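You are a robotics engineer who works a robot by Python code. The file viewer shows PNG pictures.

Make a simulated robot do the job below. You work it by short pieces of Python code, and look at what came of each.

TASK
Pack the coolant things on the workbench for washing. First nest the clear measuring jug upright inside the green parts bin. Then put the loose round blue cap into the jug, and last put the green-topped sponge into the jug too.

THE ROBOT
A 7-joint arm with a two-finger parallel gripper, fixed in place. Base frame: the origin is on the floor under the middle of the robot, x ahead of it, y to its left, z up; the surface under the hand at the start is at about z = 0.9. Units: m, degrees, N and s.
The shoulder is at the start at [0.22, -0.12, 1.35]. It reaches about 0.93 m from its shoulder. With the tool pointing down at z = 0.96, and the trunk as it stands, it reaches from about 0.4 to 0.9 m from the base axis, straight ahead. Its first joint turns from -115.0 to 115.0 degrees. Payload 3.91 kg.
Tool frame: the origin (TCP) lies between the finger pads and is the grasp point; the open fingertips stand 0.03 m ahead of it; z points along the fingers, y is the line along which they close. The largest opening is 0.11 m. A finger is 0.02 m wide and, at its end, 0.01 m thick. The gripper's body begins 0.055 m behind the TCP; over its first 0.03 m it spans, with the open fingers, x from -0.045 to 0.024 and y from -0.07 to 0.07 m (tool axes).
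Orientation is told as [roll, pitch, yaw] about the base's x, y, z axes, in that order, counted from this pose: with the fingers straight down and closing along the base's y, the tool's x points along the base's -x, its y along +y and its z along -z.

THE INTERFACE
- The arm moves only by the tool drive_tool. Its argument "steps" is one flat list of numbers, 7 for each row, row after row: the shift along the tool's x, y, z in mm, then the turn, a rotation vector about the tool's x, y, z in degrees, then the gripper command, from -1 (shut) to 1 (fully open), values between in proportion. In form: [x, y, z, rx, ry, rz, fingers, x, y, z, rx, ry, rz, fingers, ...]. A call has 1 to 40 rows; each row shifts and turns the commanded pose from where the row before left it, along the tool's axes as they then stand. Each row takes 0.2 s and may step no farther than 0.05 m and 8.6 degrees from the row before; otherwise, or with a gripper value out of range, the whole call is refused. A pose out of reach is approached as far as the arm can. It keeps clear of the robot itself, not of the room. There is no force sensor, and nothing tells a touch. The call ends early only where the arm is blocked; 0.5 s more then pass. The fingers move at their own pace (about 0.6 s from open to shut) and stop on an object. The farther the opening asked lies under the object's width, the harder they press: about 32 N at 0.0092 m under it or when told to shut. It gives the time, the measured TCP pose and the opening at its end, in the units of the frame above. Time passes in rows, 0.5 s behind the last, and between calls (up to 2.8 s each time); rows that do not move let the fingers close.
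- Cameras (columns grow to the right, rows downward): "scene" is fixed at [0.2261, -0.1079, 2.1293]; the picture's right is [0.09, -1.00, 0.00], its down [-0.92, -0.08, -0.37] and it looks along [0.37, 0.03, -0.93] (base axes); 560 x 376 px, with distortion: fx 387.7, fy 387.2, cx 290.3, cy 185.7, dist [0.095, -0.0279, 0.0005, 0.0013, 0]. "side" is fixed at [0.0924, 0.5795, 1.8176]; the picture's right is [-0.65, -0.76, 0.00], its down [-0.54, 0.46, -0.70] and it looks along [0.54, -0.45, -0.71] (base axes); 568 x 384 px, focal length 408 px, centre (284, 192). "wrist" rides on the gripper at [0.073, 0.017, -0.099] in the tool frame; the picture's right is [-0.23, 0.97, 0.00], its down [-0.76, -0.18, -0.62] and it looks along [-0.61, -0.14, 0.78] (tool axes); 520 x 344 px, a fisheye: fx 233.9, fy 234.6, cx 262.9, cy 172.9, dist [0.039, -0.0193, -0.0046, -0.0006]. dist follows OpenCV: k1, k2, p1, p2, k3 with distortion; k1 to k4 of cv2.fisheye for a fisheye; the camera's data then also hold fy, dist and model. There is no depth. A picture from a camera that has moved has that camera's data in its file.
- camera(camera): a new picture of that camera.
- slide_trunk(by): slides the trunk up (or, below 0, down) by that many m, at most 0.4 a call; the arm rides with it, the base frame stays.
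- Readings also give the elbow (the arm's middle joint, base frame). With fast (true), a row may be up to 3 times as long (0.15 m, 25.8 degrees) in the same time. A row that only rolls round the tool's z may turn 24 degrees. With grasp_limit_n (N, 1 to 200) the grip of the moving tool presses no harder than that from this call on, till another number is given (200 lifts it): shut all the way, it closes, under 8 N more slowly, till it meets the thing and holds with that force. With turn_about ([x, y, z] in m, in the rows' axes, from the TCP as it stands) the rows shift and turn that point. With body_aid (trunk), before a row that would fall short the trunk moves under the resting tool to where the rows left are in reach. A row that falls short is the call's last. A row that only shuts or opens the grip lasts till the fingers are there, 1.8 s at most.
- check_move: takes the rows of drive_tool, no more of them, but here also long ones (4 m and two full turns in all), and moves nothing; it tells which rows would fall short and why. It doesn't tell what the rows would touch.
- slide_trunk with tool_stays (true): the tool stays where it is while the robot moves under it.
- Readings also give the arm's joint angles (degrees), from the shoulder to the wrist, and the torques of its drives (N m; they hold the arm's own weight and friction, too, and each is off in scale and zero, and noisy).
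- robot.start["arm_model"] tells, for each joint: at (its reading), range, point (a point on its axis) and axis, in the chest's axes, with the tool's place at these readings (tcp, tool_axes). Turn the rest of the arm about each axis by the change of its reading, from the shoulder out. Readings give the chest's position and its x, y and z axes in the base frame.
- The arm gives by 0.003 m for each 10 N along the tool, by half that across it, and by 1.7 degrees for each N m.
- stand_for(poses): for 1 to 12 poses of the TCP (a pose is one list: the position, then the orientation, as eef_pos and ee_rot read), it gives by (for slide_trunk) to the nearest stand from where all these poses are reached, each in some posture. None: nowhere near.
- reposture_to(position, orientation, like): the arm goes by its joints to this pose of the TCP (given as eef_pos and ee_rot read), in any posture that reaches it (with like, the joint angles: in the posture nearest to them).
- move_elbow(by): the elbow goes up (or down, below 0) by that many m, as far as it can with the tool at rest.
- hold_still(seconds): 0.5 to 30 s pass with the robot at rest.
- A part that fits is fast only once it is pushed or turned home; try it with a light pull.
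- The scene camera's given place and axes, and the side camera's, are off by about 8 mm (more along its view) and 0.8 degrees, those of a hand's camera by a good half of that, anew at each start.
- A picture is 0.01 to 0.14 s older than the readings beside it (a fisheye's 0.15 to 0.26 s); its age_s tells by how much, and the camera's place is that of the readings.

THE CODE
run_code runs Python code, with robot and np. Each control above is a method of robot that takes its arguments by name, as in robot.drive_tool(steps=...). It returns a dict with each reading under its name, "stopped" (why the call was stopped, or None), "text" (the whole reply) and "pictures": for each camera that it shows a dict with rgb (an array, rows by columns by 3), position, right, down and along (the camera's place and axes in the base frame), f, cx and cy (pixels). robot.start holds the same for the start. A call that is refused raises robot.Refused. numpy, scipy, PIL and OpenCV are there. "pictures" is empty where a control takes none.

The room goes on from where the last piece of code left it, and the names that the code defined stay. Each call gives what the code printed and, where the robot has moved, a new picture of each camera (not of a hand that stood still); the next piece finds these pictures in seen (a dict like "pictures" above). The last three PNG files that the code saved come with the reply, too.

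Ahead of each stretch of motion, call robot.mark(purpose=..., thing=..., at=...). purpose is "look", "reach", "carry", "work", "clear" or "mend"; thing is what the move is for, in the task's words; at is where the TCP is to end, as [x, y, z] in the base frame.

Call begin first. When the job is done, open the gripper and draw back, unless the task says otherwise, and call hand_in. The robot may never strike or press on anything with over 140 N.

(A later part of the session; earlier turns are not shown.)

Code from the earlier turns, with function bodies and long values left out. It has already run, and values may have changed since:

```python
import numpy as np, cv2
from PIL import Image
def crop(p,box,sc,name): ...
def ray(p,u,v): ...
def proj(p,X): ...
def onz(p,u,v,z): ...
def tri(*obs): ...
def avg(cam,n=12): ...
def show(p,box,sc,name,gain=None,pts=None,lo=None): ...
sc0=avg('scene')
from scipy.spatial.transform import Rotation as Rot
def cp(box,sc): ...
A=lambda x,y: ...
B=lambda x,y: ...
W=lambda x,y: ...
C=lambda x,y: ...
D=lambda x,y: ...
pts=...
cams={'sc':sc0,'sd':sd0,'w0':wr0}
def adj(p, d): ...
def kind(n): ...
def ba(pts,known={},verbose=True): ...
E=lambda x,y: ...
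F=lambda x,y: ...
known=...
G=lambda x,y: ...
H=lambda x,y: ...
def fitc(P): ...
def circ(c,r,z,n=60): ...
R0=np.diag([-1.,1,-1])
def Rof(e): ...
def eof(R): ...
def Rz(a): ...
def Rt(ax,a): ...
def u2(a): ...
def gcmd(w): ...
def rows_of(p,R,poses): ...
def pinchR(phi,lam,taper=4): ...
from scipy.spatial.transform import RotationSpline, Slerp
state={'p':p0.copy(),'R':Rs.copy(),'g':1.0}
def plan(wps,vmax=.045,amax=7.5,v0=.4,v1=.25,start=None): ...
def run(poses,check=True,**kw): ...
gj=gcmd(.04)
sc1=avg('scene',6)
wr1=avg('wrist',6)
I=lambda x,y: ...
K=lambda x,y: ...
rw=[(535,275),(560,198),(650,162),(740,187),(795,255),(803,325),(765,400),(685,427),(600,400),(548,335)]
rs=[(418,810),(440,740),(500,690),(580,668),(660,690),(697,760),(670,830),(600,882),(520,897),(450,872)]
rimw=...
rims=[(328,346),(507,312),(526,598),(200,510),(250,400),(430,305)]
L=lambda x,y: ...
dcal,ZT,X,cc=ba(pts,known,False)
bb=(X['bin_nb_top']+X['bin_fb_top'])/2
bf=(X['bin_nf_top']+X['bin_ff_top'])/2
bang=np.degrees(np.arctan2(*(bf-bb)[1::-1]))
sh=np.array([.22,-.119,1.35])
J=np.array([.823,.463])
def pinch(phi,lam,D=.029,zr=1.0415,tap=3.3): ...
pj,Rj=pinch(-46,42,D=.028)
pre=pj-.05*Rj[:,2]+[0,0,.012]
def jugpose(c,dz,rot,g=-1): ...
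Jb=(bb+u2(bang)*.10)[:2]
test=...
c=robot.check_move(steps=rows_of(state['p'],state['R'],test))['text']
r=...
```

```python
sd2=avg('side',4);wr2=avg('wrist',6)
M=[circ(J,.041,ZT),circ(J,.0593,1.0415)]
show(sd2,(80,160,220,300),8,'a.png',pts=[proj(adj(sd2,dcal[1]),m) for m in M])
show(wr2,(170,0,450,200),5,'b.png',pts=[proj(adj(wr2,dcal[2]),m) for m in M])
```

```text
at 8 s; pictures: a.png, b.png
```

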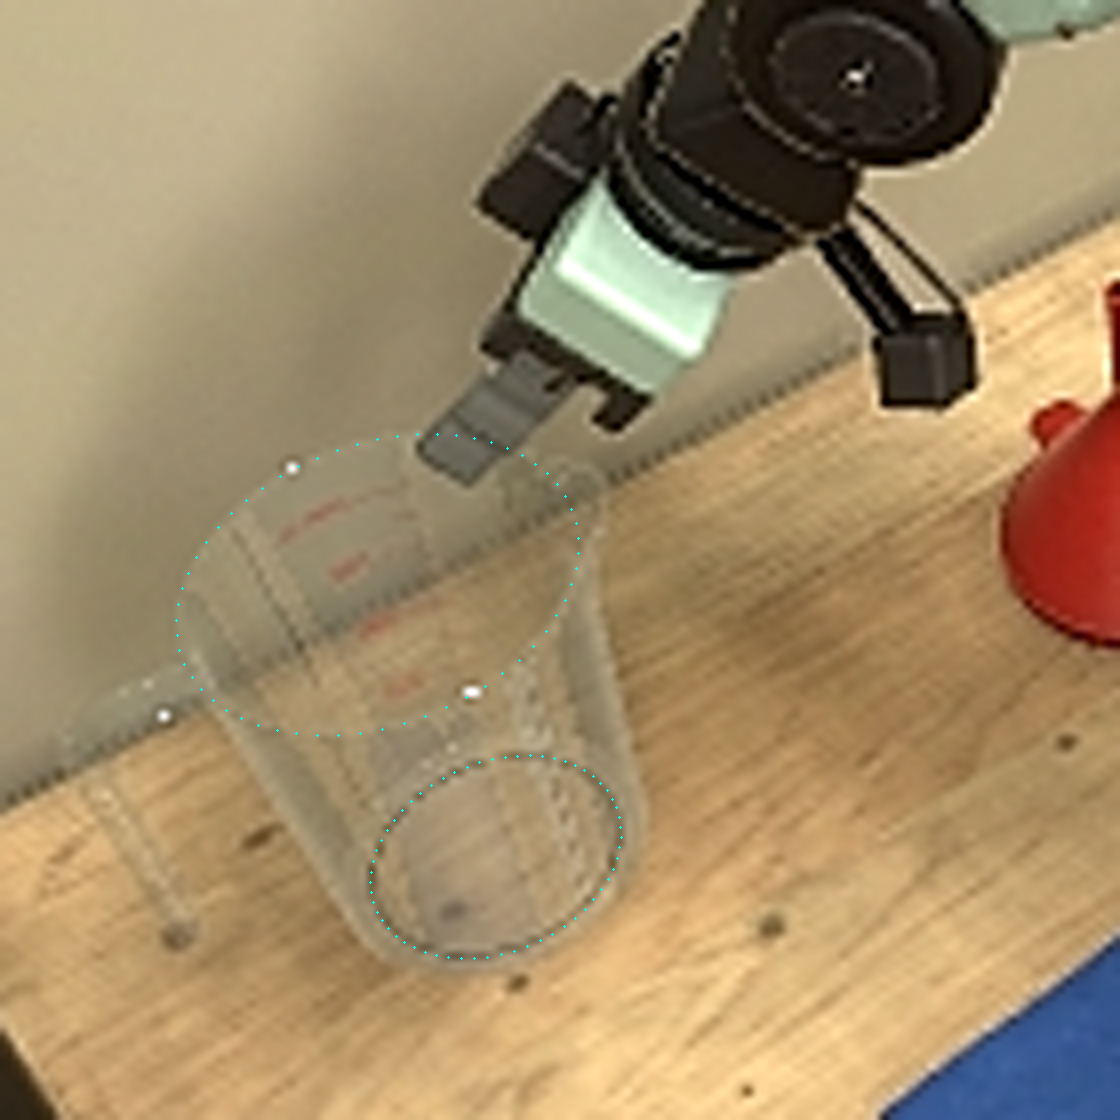

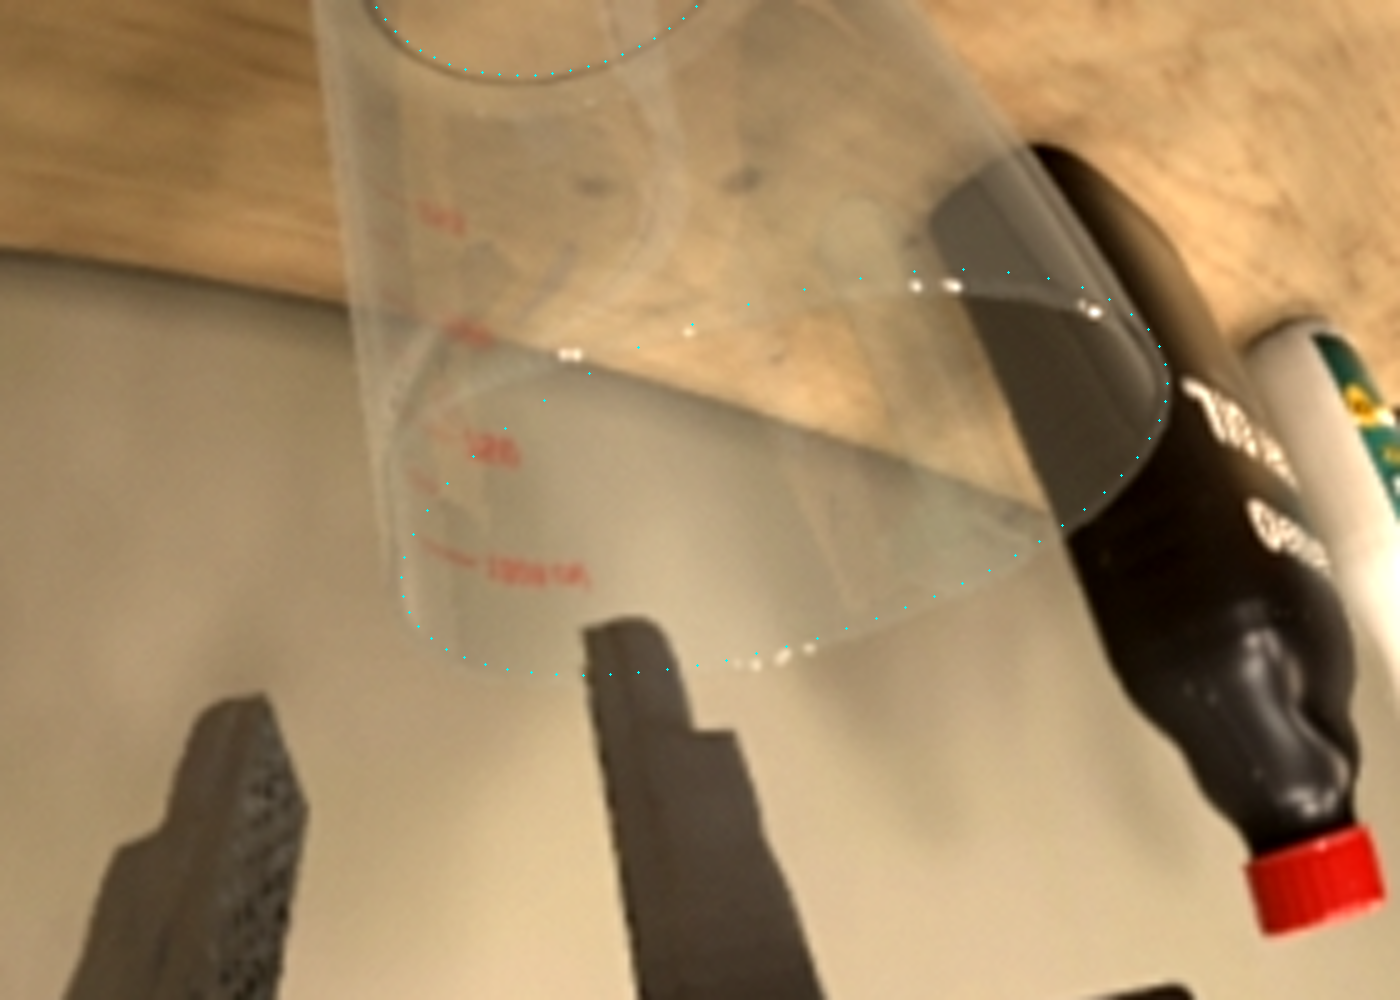

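```python
robot.mark(purpose='reach',thing='clear measuring jug',at=pj.tolist())
poses=plan([(pj,Rj,gj)],vmax=.03)+[(pj,Rj,gcmd(.016)),(pj,Rj,-1),(pj,Rj,-1)]
r=run(poses)
sd2=avg('side',4);wr2=avg('wrist',6)
show(sd2,(80,160,220,300),8,'a.png',pts=[proj(adj(sd2,dcal[1]),m) for m in M])
show(wr2,(150,0,490,260),4,'b.png',pts=[proj(adj(wr2,dcal[2]),m) for m in M])
```

```text
7 rows; stopped None err mm [-0.9  2.1  3. ] deg 0.13
t: 10.3
eef_pos: [0.8582, 0.4213, 1.0388]
ee_rot: [4.5, -42.0, 40.9]
grip_width: 0.0069
joint angles: [-34.3, 90.1, 19.8, 28.3, -17.2, 21.1, -1.9]
joint torques: [-0.26, -39.45, 1.34, -3.71, -0.1, -0.88, 0.13]
elbow: [0.529, 0.1057, 1.3104]
joints allow a turn about the tool's z of: [200.0, -180.0]
trunk travel left (down, up): [-0.925, 0.065]
chest position: [0.221, -0.0008, 1.3464]
chest axes: [[1.0, 0.0, -0.0012], [0.0, 1.0, -0.0001], [0.0012, 0.0001, 1.0]]
at 10 s; pictures: scene, wrist, side, a.png, b.png
```

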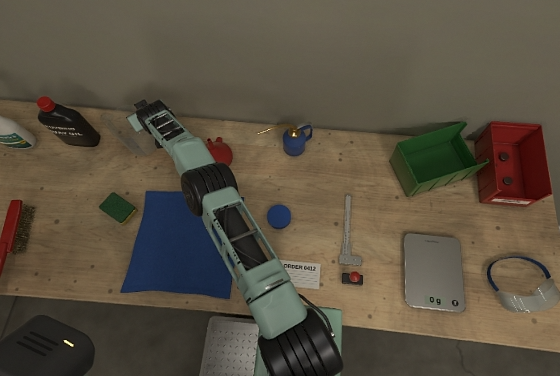

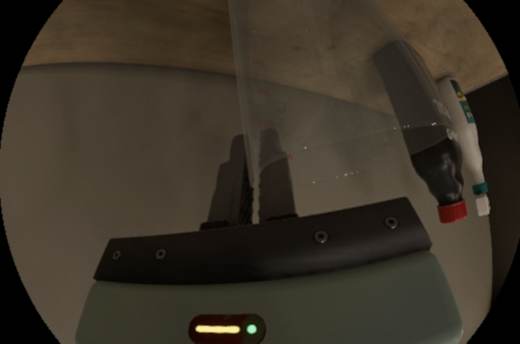

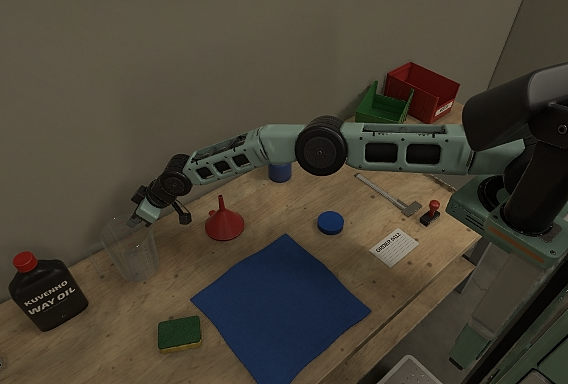

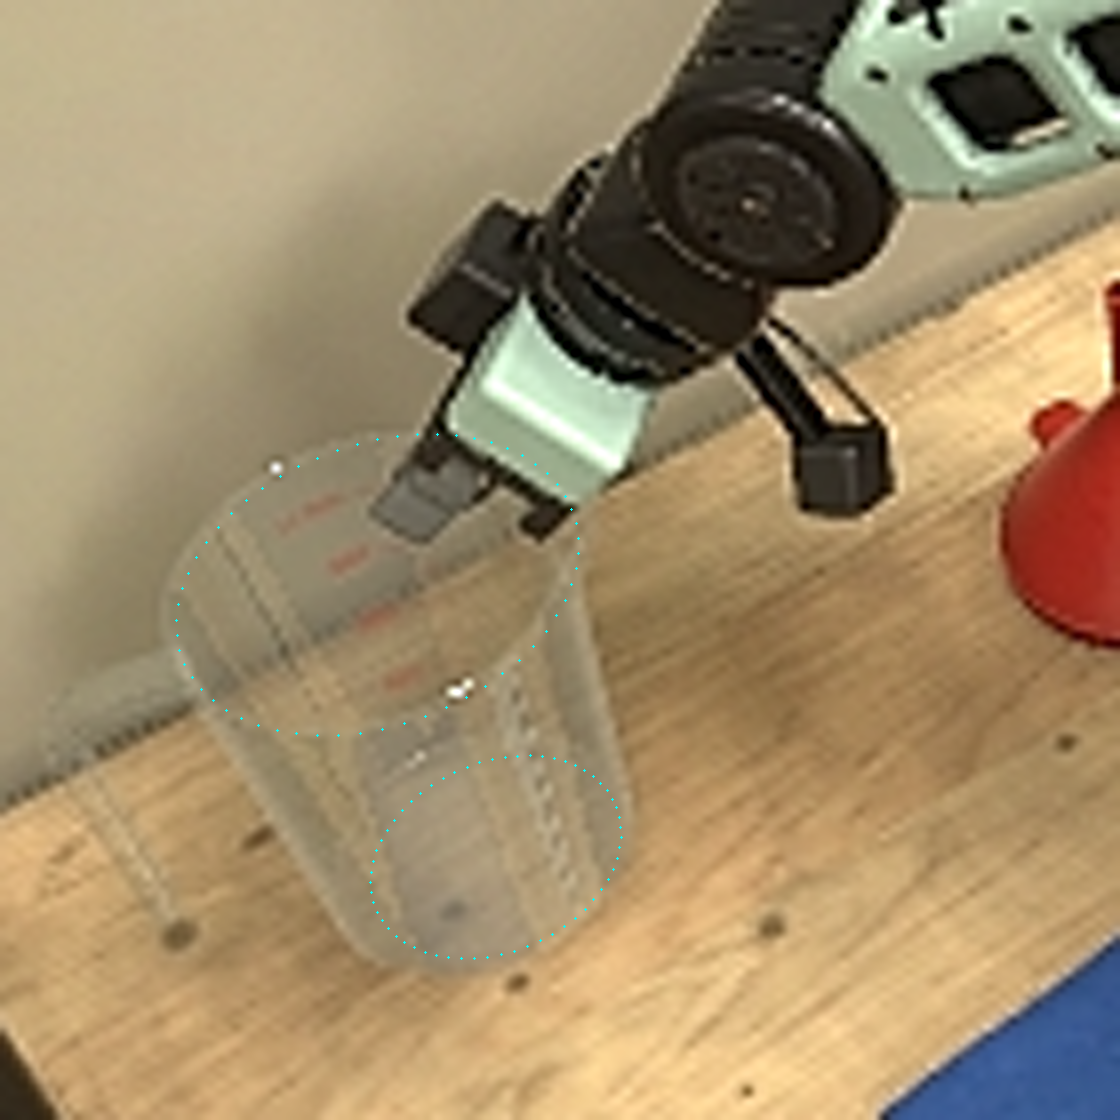

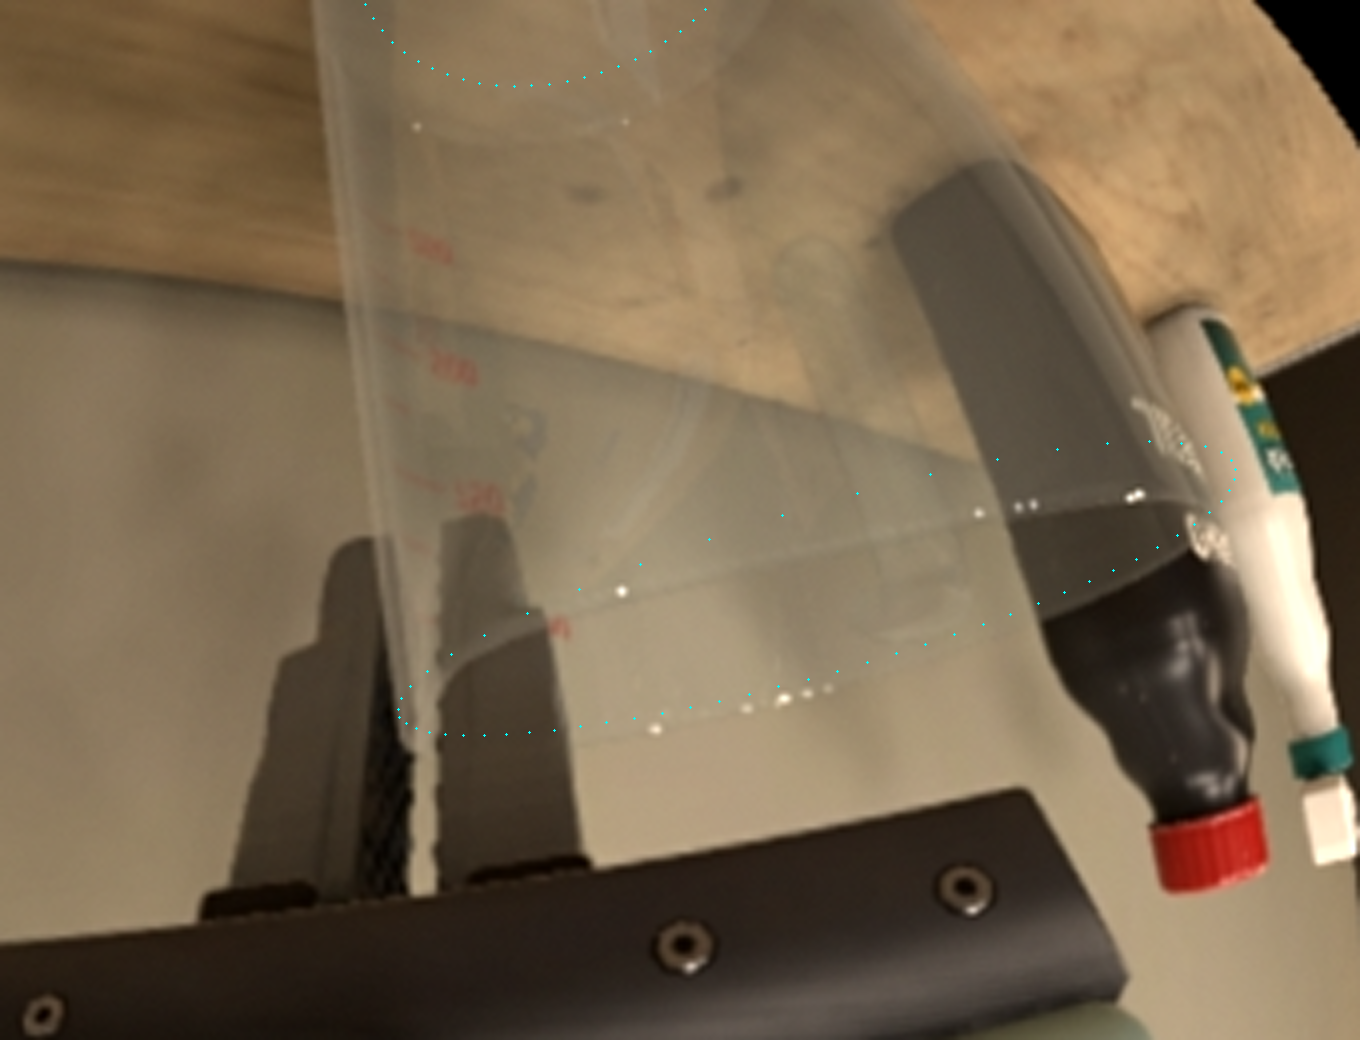

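```python
wr_grasp=wr2;r_grasp=r
wps=[jugpose(J+[-.003,-.002],.05,0),jugpose((.79,.41),.16,-8),jugpose((.74,.2),.19,-45),jugpose((.73,-.1),.19,-100),jugpose((.79,-.42),.175,-148),jugpose(Jb,.15,-157)]
poses=plan(wps,v0=.3)
print(len(poses))
robot.mark(purpose='carry',thing='clear measuring jug',at=jugpose(Jb,.003,-157)[0].tolist())
r=run(poses)
```

```text
27
27 rows; stopped None err mm [-5.2  2.4  2.6] deg 0.32
t: 16.2
eef_pos: [0.7658, -0.4746, 1.1884]
ee_rot: [4.1, -42.1, -115.8]
grip_width: 0.0069
joint angles: [-9.2, 76.2, -66.2, 70.6, 25.7, 53.8, 79.0]
joint torques: [1.14, -35.7, -13.11, -2.18, -0.57, -0.53, 0.17]
elbow: [0.5947, -0.0971, 1.4255]
joints allow a turn about the tool's z of: [110.0, -290.0]
trunk travel left (down, up): [-0.925, 0.065]
chest position: [0.2217, -0.0006, 1.3491]
chest axes: [[1.0, 0.0, -0.0013], [0.0, 1.0, 0.0007], [0.0013, -0.0007, 1.0]]
at 16 s; pictures: scene, wrist, side
```

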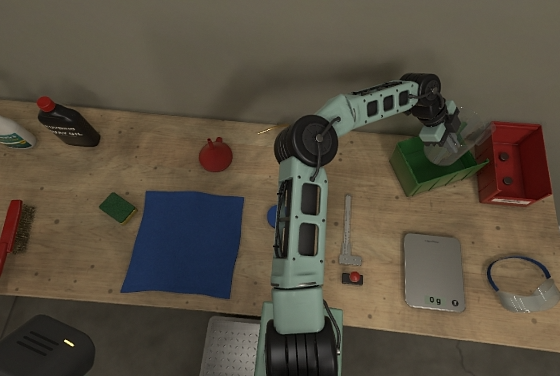

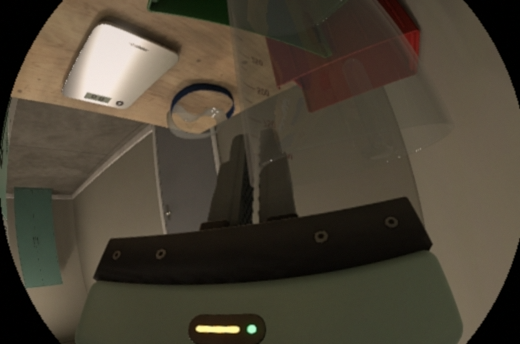

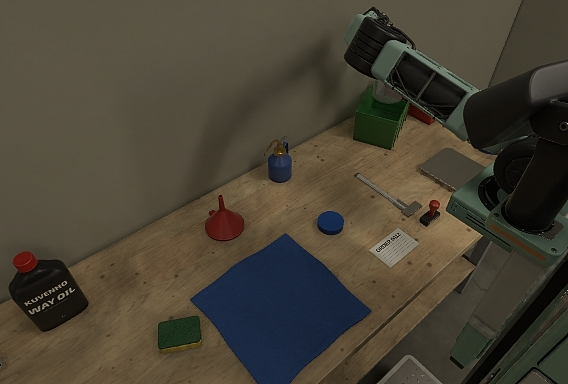

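```python
sc3=avg('scene',6);sd3=avg('side',6);wr3=avg('wrist',8)
r3=r;p3=np.array(r['eef_pos']);R3=Rof(r['ee_rot'])
def jugmodel():
    m=[circ((0,0),.052,.006),circ((0,0),.0593,.146)]
    h=np.array([[.06,.138],[.07,.138],[.08,.136],[.09,.13],[.093,.11],[.093,.09],[.093,.07],[.093,.045]])
    m.append(np.array([a*u2(85)+[0,0,b] for a,b in h]+[.073*u2(-95)+[0,0,.146]]))
    return np.vstack(m)
JM=jugmodel()
Rrel=Rj.T;trel=Rj.T@(np.r_[J,ZT]-pj)
Wm=p3+(JM@Rrel.T+trel)@R3.T
c3={'sc':adj(sc3,dcal[0]),'sd':adj(sd3,dcal[1]),'w':adj(wr3,dcal[2])}
show(sc3,(385,80,515,205),9,'a.png',pts=[proj(c3['sc'],Wm)])
show(sd3,(345,60,435,155),12,'b.png',pts=[proj(c3['sd'],Wm)])
show(wr3,(170,0,490,260),4,'c.png',pts=[proj(c3['w'],Wm)])
```

```text
at 16 s; pictures: a.png, b.png, c.png
```

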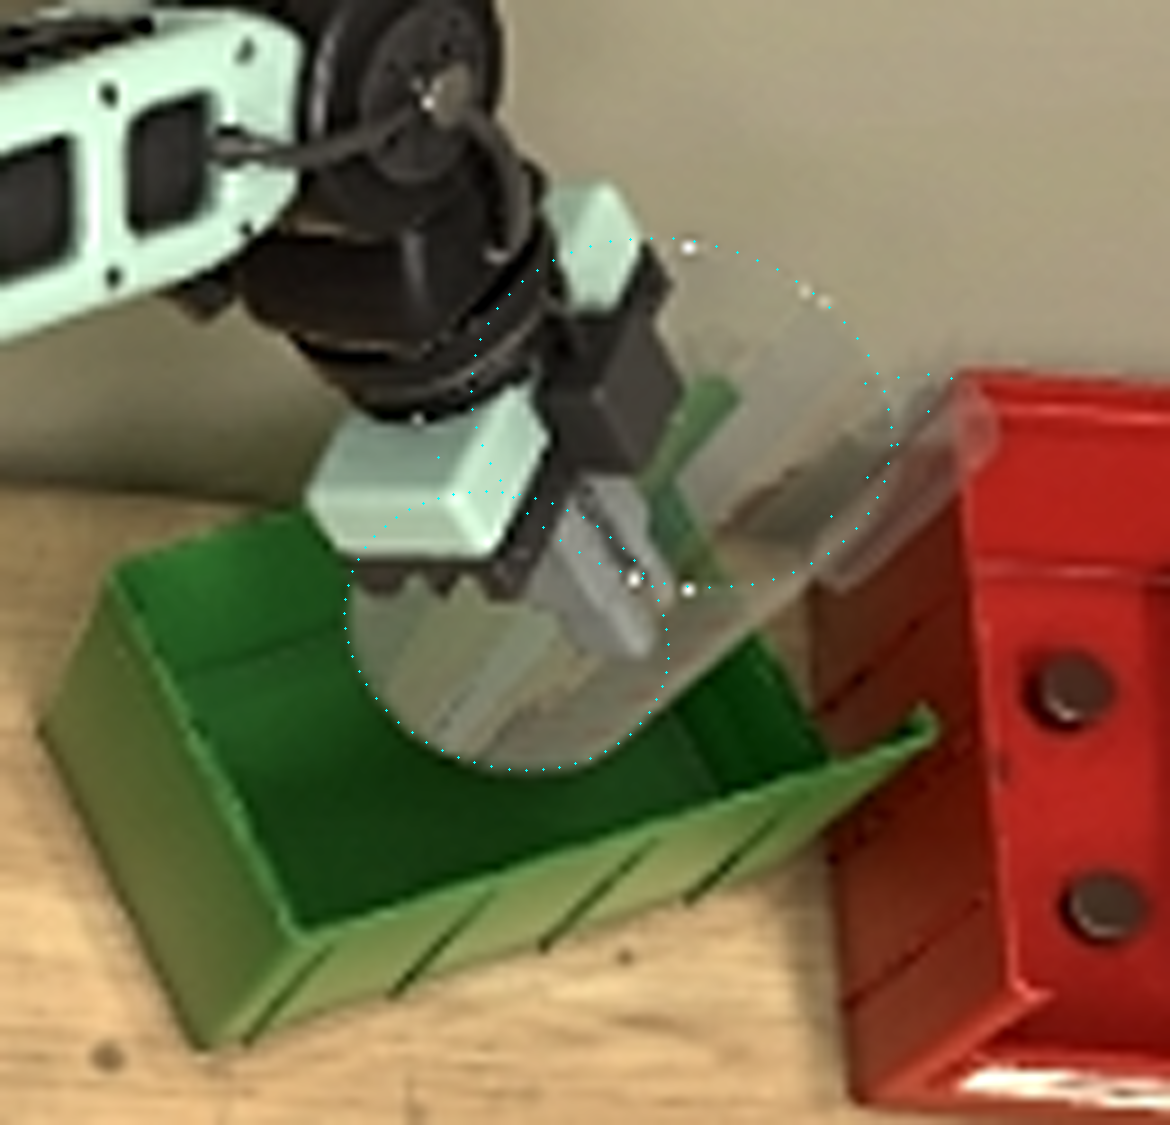

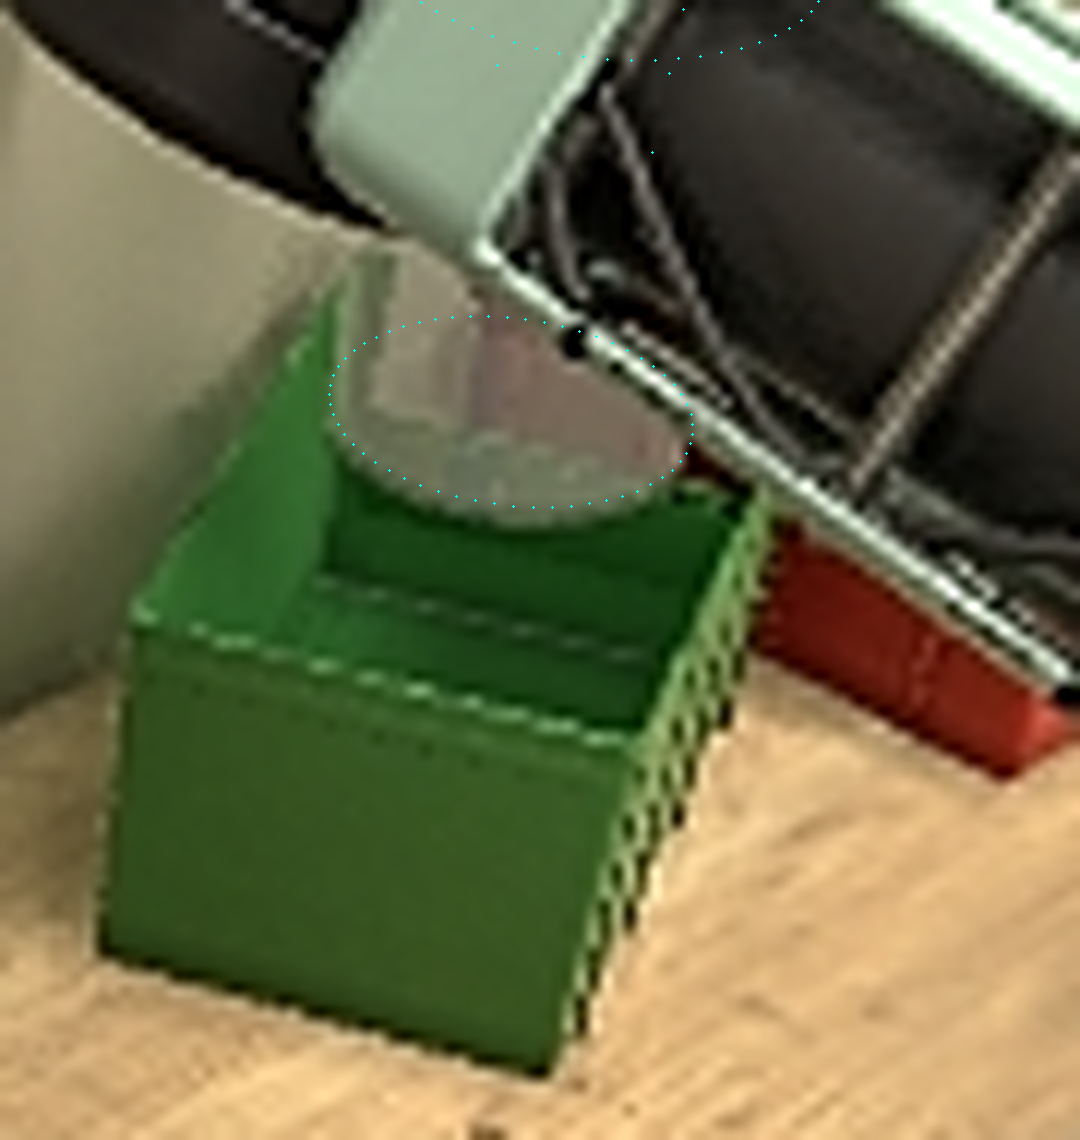

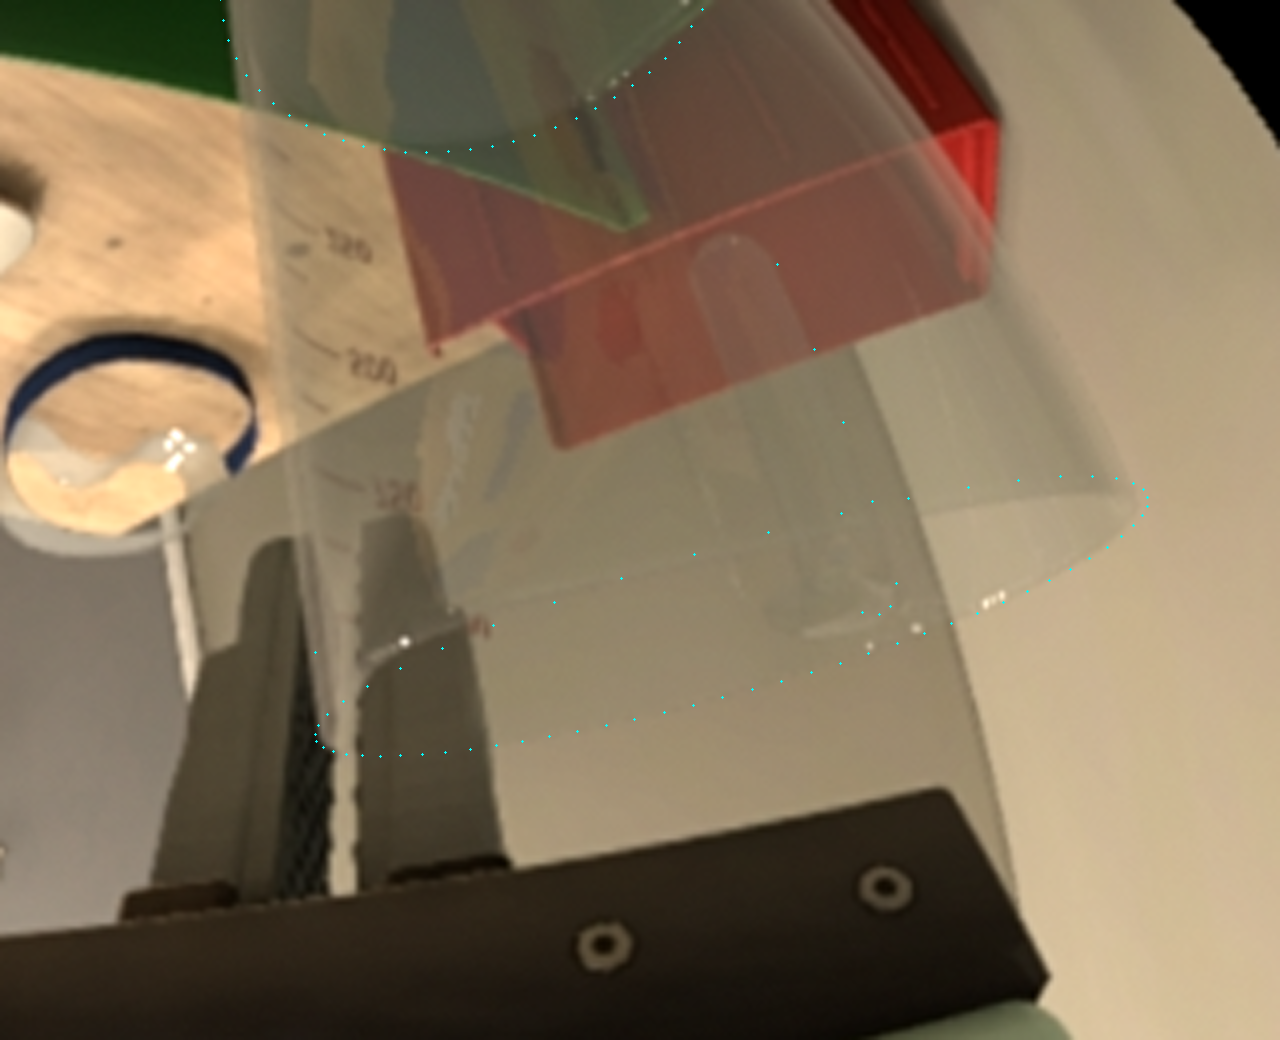

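```python
pb,Rb,_=jugpose(Jb+[.002,0],.0028,-157)
print(pb)
robot.mark(purpose='carry',thing='clear measuring jug',at=pb.tolist())
r=run(plan([(pb,Rb,-1)],vmax=.028,v0=.4,v1=.1))
sc4=avg('scene',6);sd4=avg('side',6);wr4=avg('wrist',8)
p4=np.array(r['eef_pos']);R4=Rof(r['ee_rot'])
Wm=p4+(JM@Rrel.T+trel)@R4.T
c4={'sc':adj(sc4,dcal[0]),'sd':adj(sd4,dcal[1]),'w':adj(wr4,dcal[2])}
show(sc4,(385,80,515,205),9,'a.png',pts=[proj(c4['sc'],Wm)])
show(sd4,(345,60,435,155),12,'b.png',pts=[proj(c4['sd'],Wm)])
show(wr4,(130,0,490,260),4,'c.png',pts=[proj(c4['w'],Wm)])
```

```text
[ 0.77298141 -0.47698156  1.03860381]
8 rows; stopped None err mm [-2.6  1.   4.5] deg 0.44
t: 18.2
eef_pos: [0.7704, -0.476, 1.0431]
ee_rot: [4.7, -42.3, -116.2]
grip_width: 0.0069
joint angles: [-5.8, 90.1, -61.4, 63.1, 28.4, 48.2, 88.1]
joint torques: [-0.63, -31.4, -8.41, -1.19, -0.04, -0.2, 0.14]
elbow: [0.6035, -0.1191, 1.3327]
joints allow a turn about the tool's z of: [100.0, -300.0]
trunk travel left (down, up): [-0.925, 0.065]
chest position: [0.2215, -0.0004, 1.3493]
chest axes: [[1.0, 0.0, -0.0011], [0.0, 1.0, 0.0006], [0.0011, -0.0006, 1.0]]
at 18 s; pictures: scene, wrist, side, a.png, b.png, c.png
```

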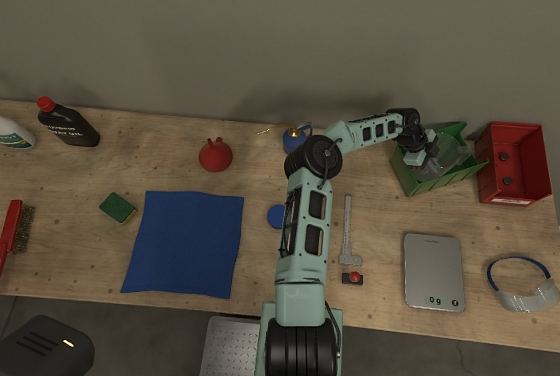

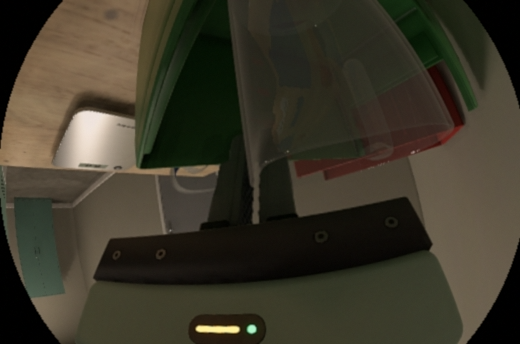

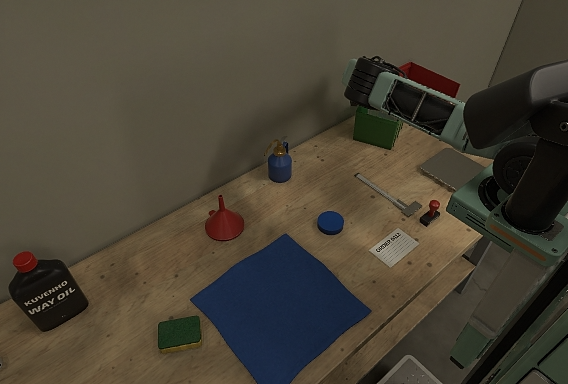

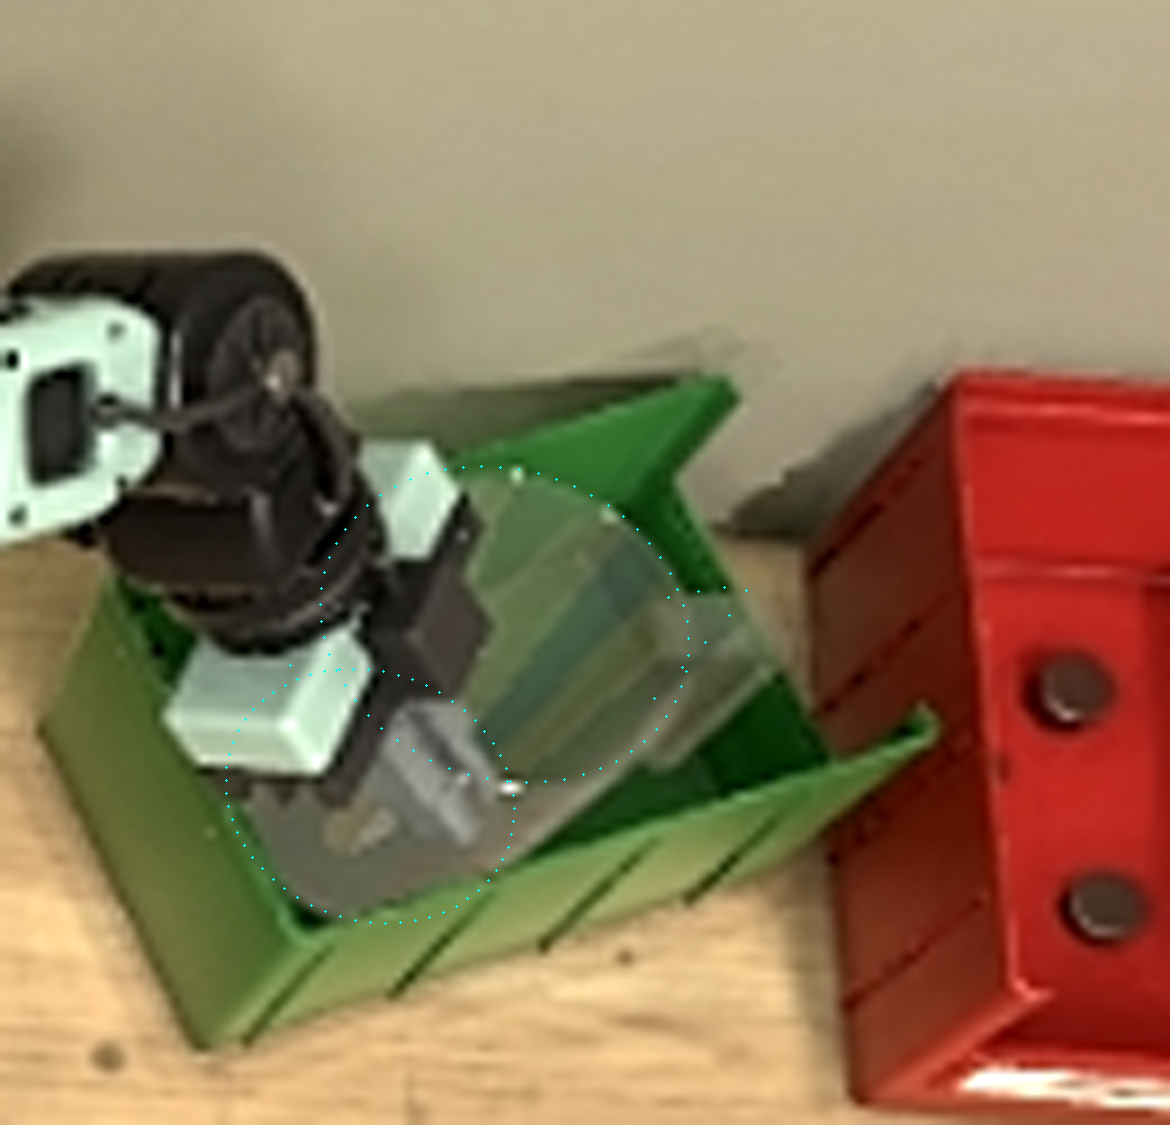

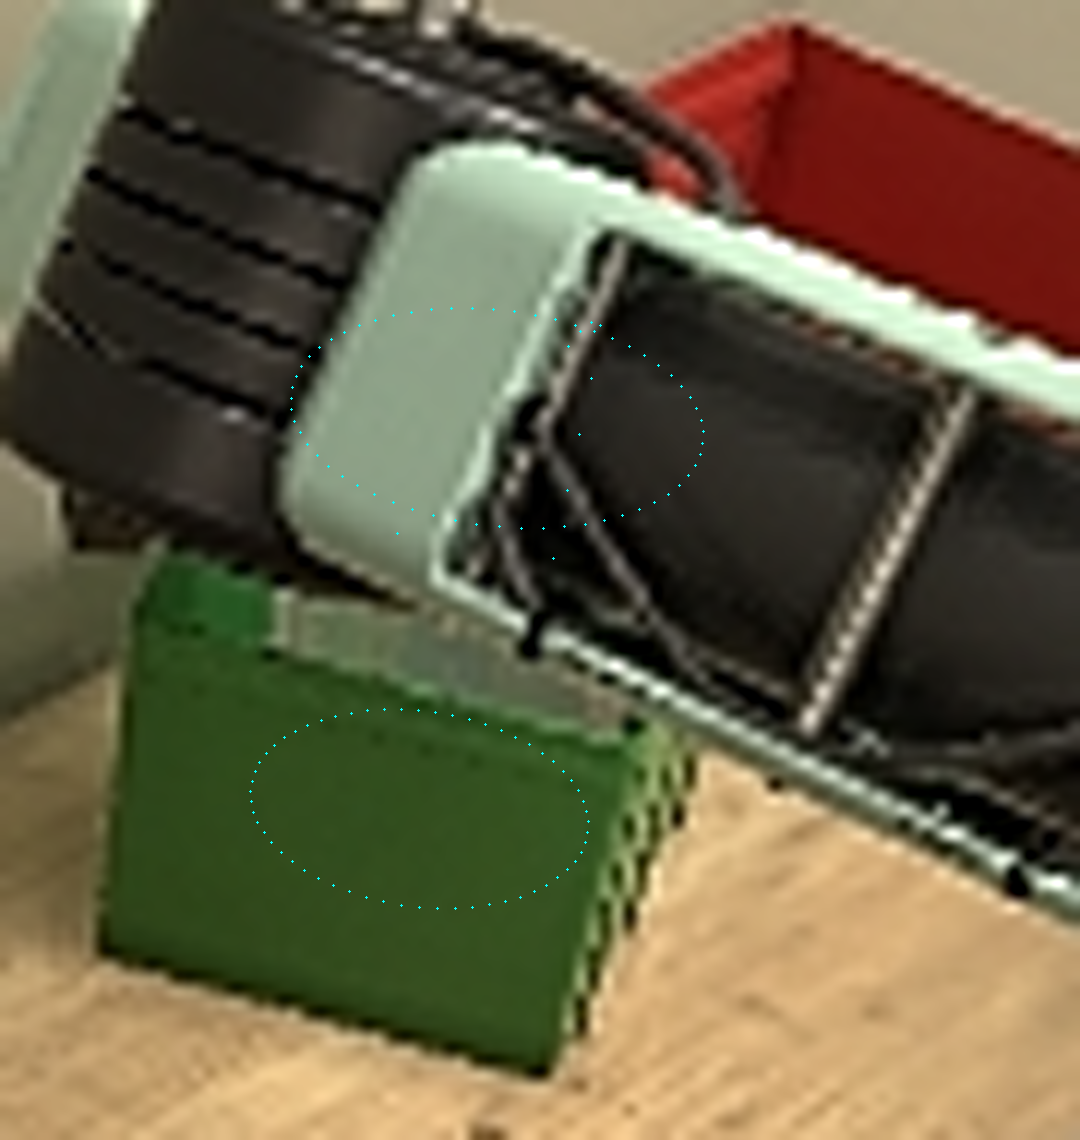

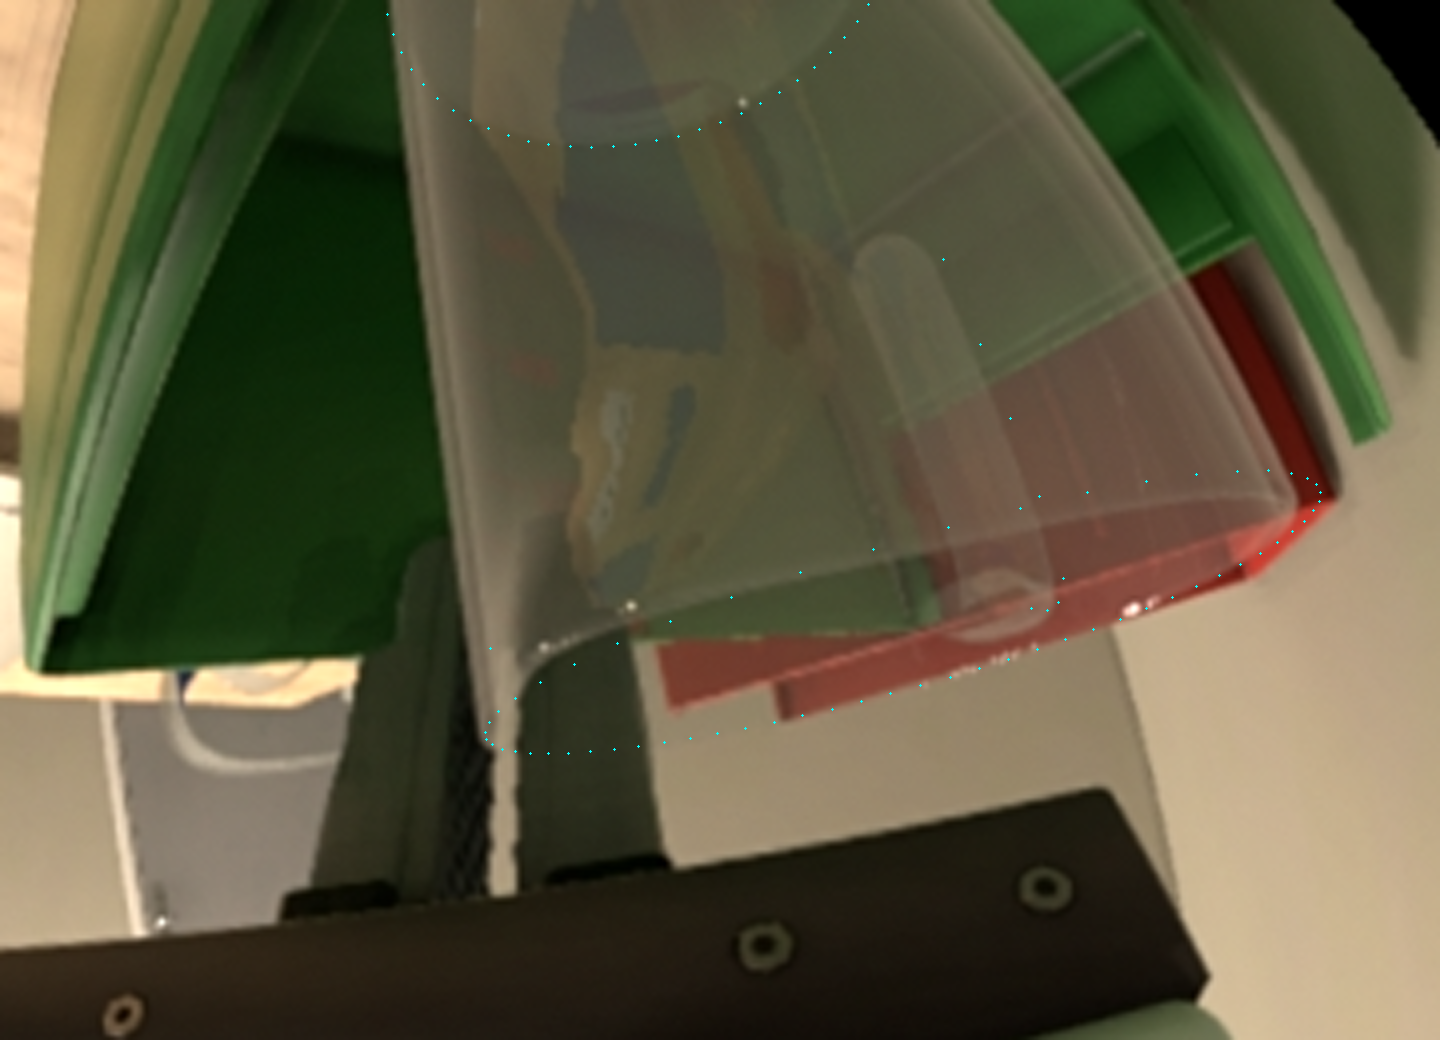

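```python
def sync(r): state.update(p=np.array(r['eef_pos']),R=Rof(r['ee_rot']))
# finger profile, from the earlier wrist picture
p1=np.array([0.704, 0.4073, 1.1055]);R1=Rof([-4.1, -8.3, 118.6])
for q in[(1232,578),(1300,568),(1342,680),(1385,684),(1480,985),(1303,1025),(915,643),(850,665),(815,778),(768,800),(672,1075)]:
    o,d=ray(cc['w1'],*K(*q)[1:]);o=R1.T@(o-p1);d=R1.T@d;print(q,np.round((o+d*(.01-o[0])/d[0])*1000,1))
sync(r)
p,R=state['p'].copy(),state['R'].copy()
go=gcmd(.024)
out=p-.04*R[:,2]+[0,0,.02]
capc=X['cap'].copy()
Rc=Rz(12)@R0
pre=np.r_[capc[:2],.99]
sl=Slerp([0,1],Rot.from_matrix([R,Rc]))
robot.mark(purpose='clear',thing='clear measuring jug',at=out.tolist())
r=run([(p,R,go)]+plan([(out,R,go)],start=(p,R,go),vmax=.035,v0=.3,v1=.7))
```

```text
(1232, 578) [10.  20.3 30.4]
(1300, 568) [10.  28.8 29.7]
(1342, 680) [10.  29.8  3.1]
(1385, 684) [10. 34.  1.]
(1480, 985) [ 10.   33.7 -41.1]
(1303, 1025) [ 10.   20.1 -42. ]
(915, 643) [ 10.  -20.9  30.4]
(850, 665) [ 10.  -29.6  28.4]
(815, 778) [ 10.  -28.9   3.7]
(768, 800) [ 10.  -34.2   1.2]
(672, 1075) [ 10.  -34.1 -38.2]
4 rows; stopped None err mm [ 1.1  1.1 -3.4] deg 0.46
t: 20.5
eef_pos: [0.7804, -0.4494, 1.0892]
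ee_rot: [4.4, -41.9, -116.0]
grip_width: 0.0238
joint angles: [-9.2, 85.1, -62.1, 66.0, 27.1, 51.4, 87.0]
joint torques: [0.46, -35.8, -11.7, -1.05, -0.43, -0.22, 0.1]
elbow: [0.6028, -0.0936, 1.3644]
joints allow a turn about the tool's z of: [100.0, -300.0]
trunk travel left (down, up): [-0.925, 0.065]
chest position: [0.2217, -0.0004, 1.3491]
chest axes: [[1.0, 0.0001, -0.0013], [-0.0001, 1.0, 0.0006], [0.0013, -0.0006, 1.0]]
at 21 s; pictures: scene, wrist, side
```

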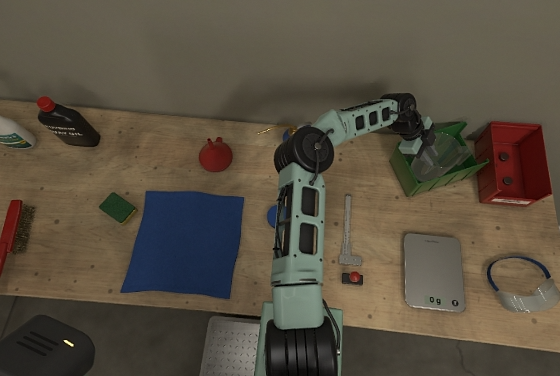

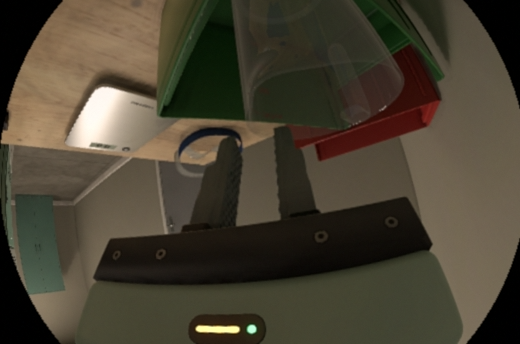

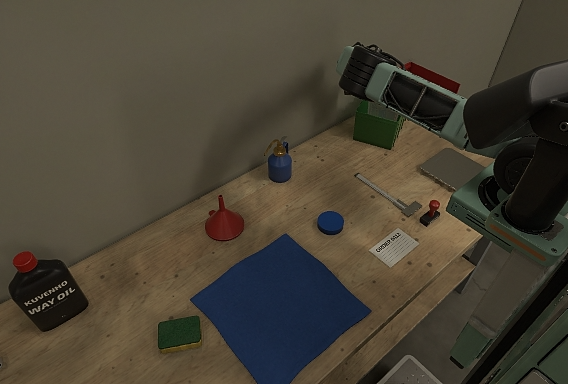

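```python
wr5=avg('wrist',6);r5=r
sync(r)
sl=Slerp([0,1],Rot.from_matrix([state['R'],Rc]))
gc=gcmd(.102)
wps=[(np.array([.765,-.39,1.125]),sl(.15).as_matrix(),go),(np.array([.68,-.2,1.11]),sl(.6).as_matrix(),.4),(pre+[.005,-.015,.03],sl(.94).as_matrix(),gc),(pre,Rc,gc)]
robot.mark(purpose='reach',thing='round blue cap',at=[capc[0],capc[1],.93])
r=run(plan(wps,amax=8.3,v0=.7,v1=.4))
sc6=avg('scene',6);sd6=avg('side',6);wr6=avg('wrist',6);r6=r
c6={'sc':adj(sc6,dcal[0]),'sd':adj(sd6,dcal[1]),'w':adj(wr6,dcal[2])}
Mj=[circ(Jb,.0593,1.0445),circ(Jb,.052,.905)]
show(sc6,(385,100,500,205),10,'a.png',pts=[proj(c6['sc'],m) for m in Mj])
show(sd6,(345,60,435,155),12,'b.png',pts=[proj(c6['sd'],m) for m in Mj])
show(wr6,(130,0,410,200),5,'c.png',pts=[proj(c6['w'],circ(capc,.039,.912))])
```

```text
17 rows; stopped None err mm [-0.4 -1.1  0.9] deg 0.22
t: 24.9
eef_pos: [0.6031, -0.033, 0.9909]
ee_rot: [0.1, 0.0, 12.2]
grip_width: 0.1015
joint angles: [-12.7, 55.5, 0.3, 121.4, -2.1, 3.0, 2.8]
joint torques: [0.17, -28.38, -0.85, -1.0, -0.03, -0.12, 0.11]
elbow: [0.5483, -0.0467, 1.5308]
joints allow a turn about the tool's z of: [250.0, -250.0]
trunk travel left (down, up): [-0.925, 0.065]
chest position: [0.2219, -0.0012, 1.3477]
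chest axes: [[1.0, 0.0, -0.0011], [0.0, 1.0, 0.0003], [0.0011, -0.0003, 1.0]]
at 25 s; pictures: scene, wrist, side, a.png, b.png, c.png
```

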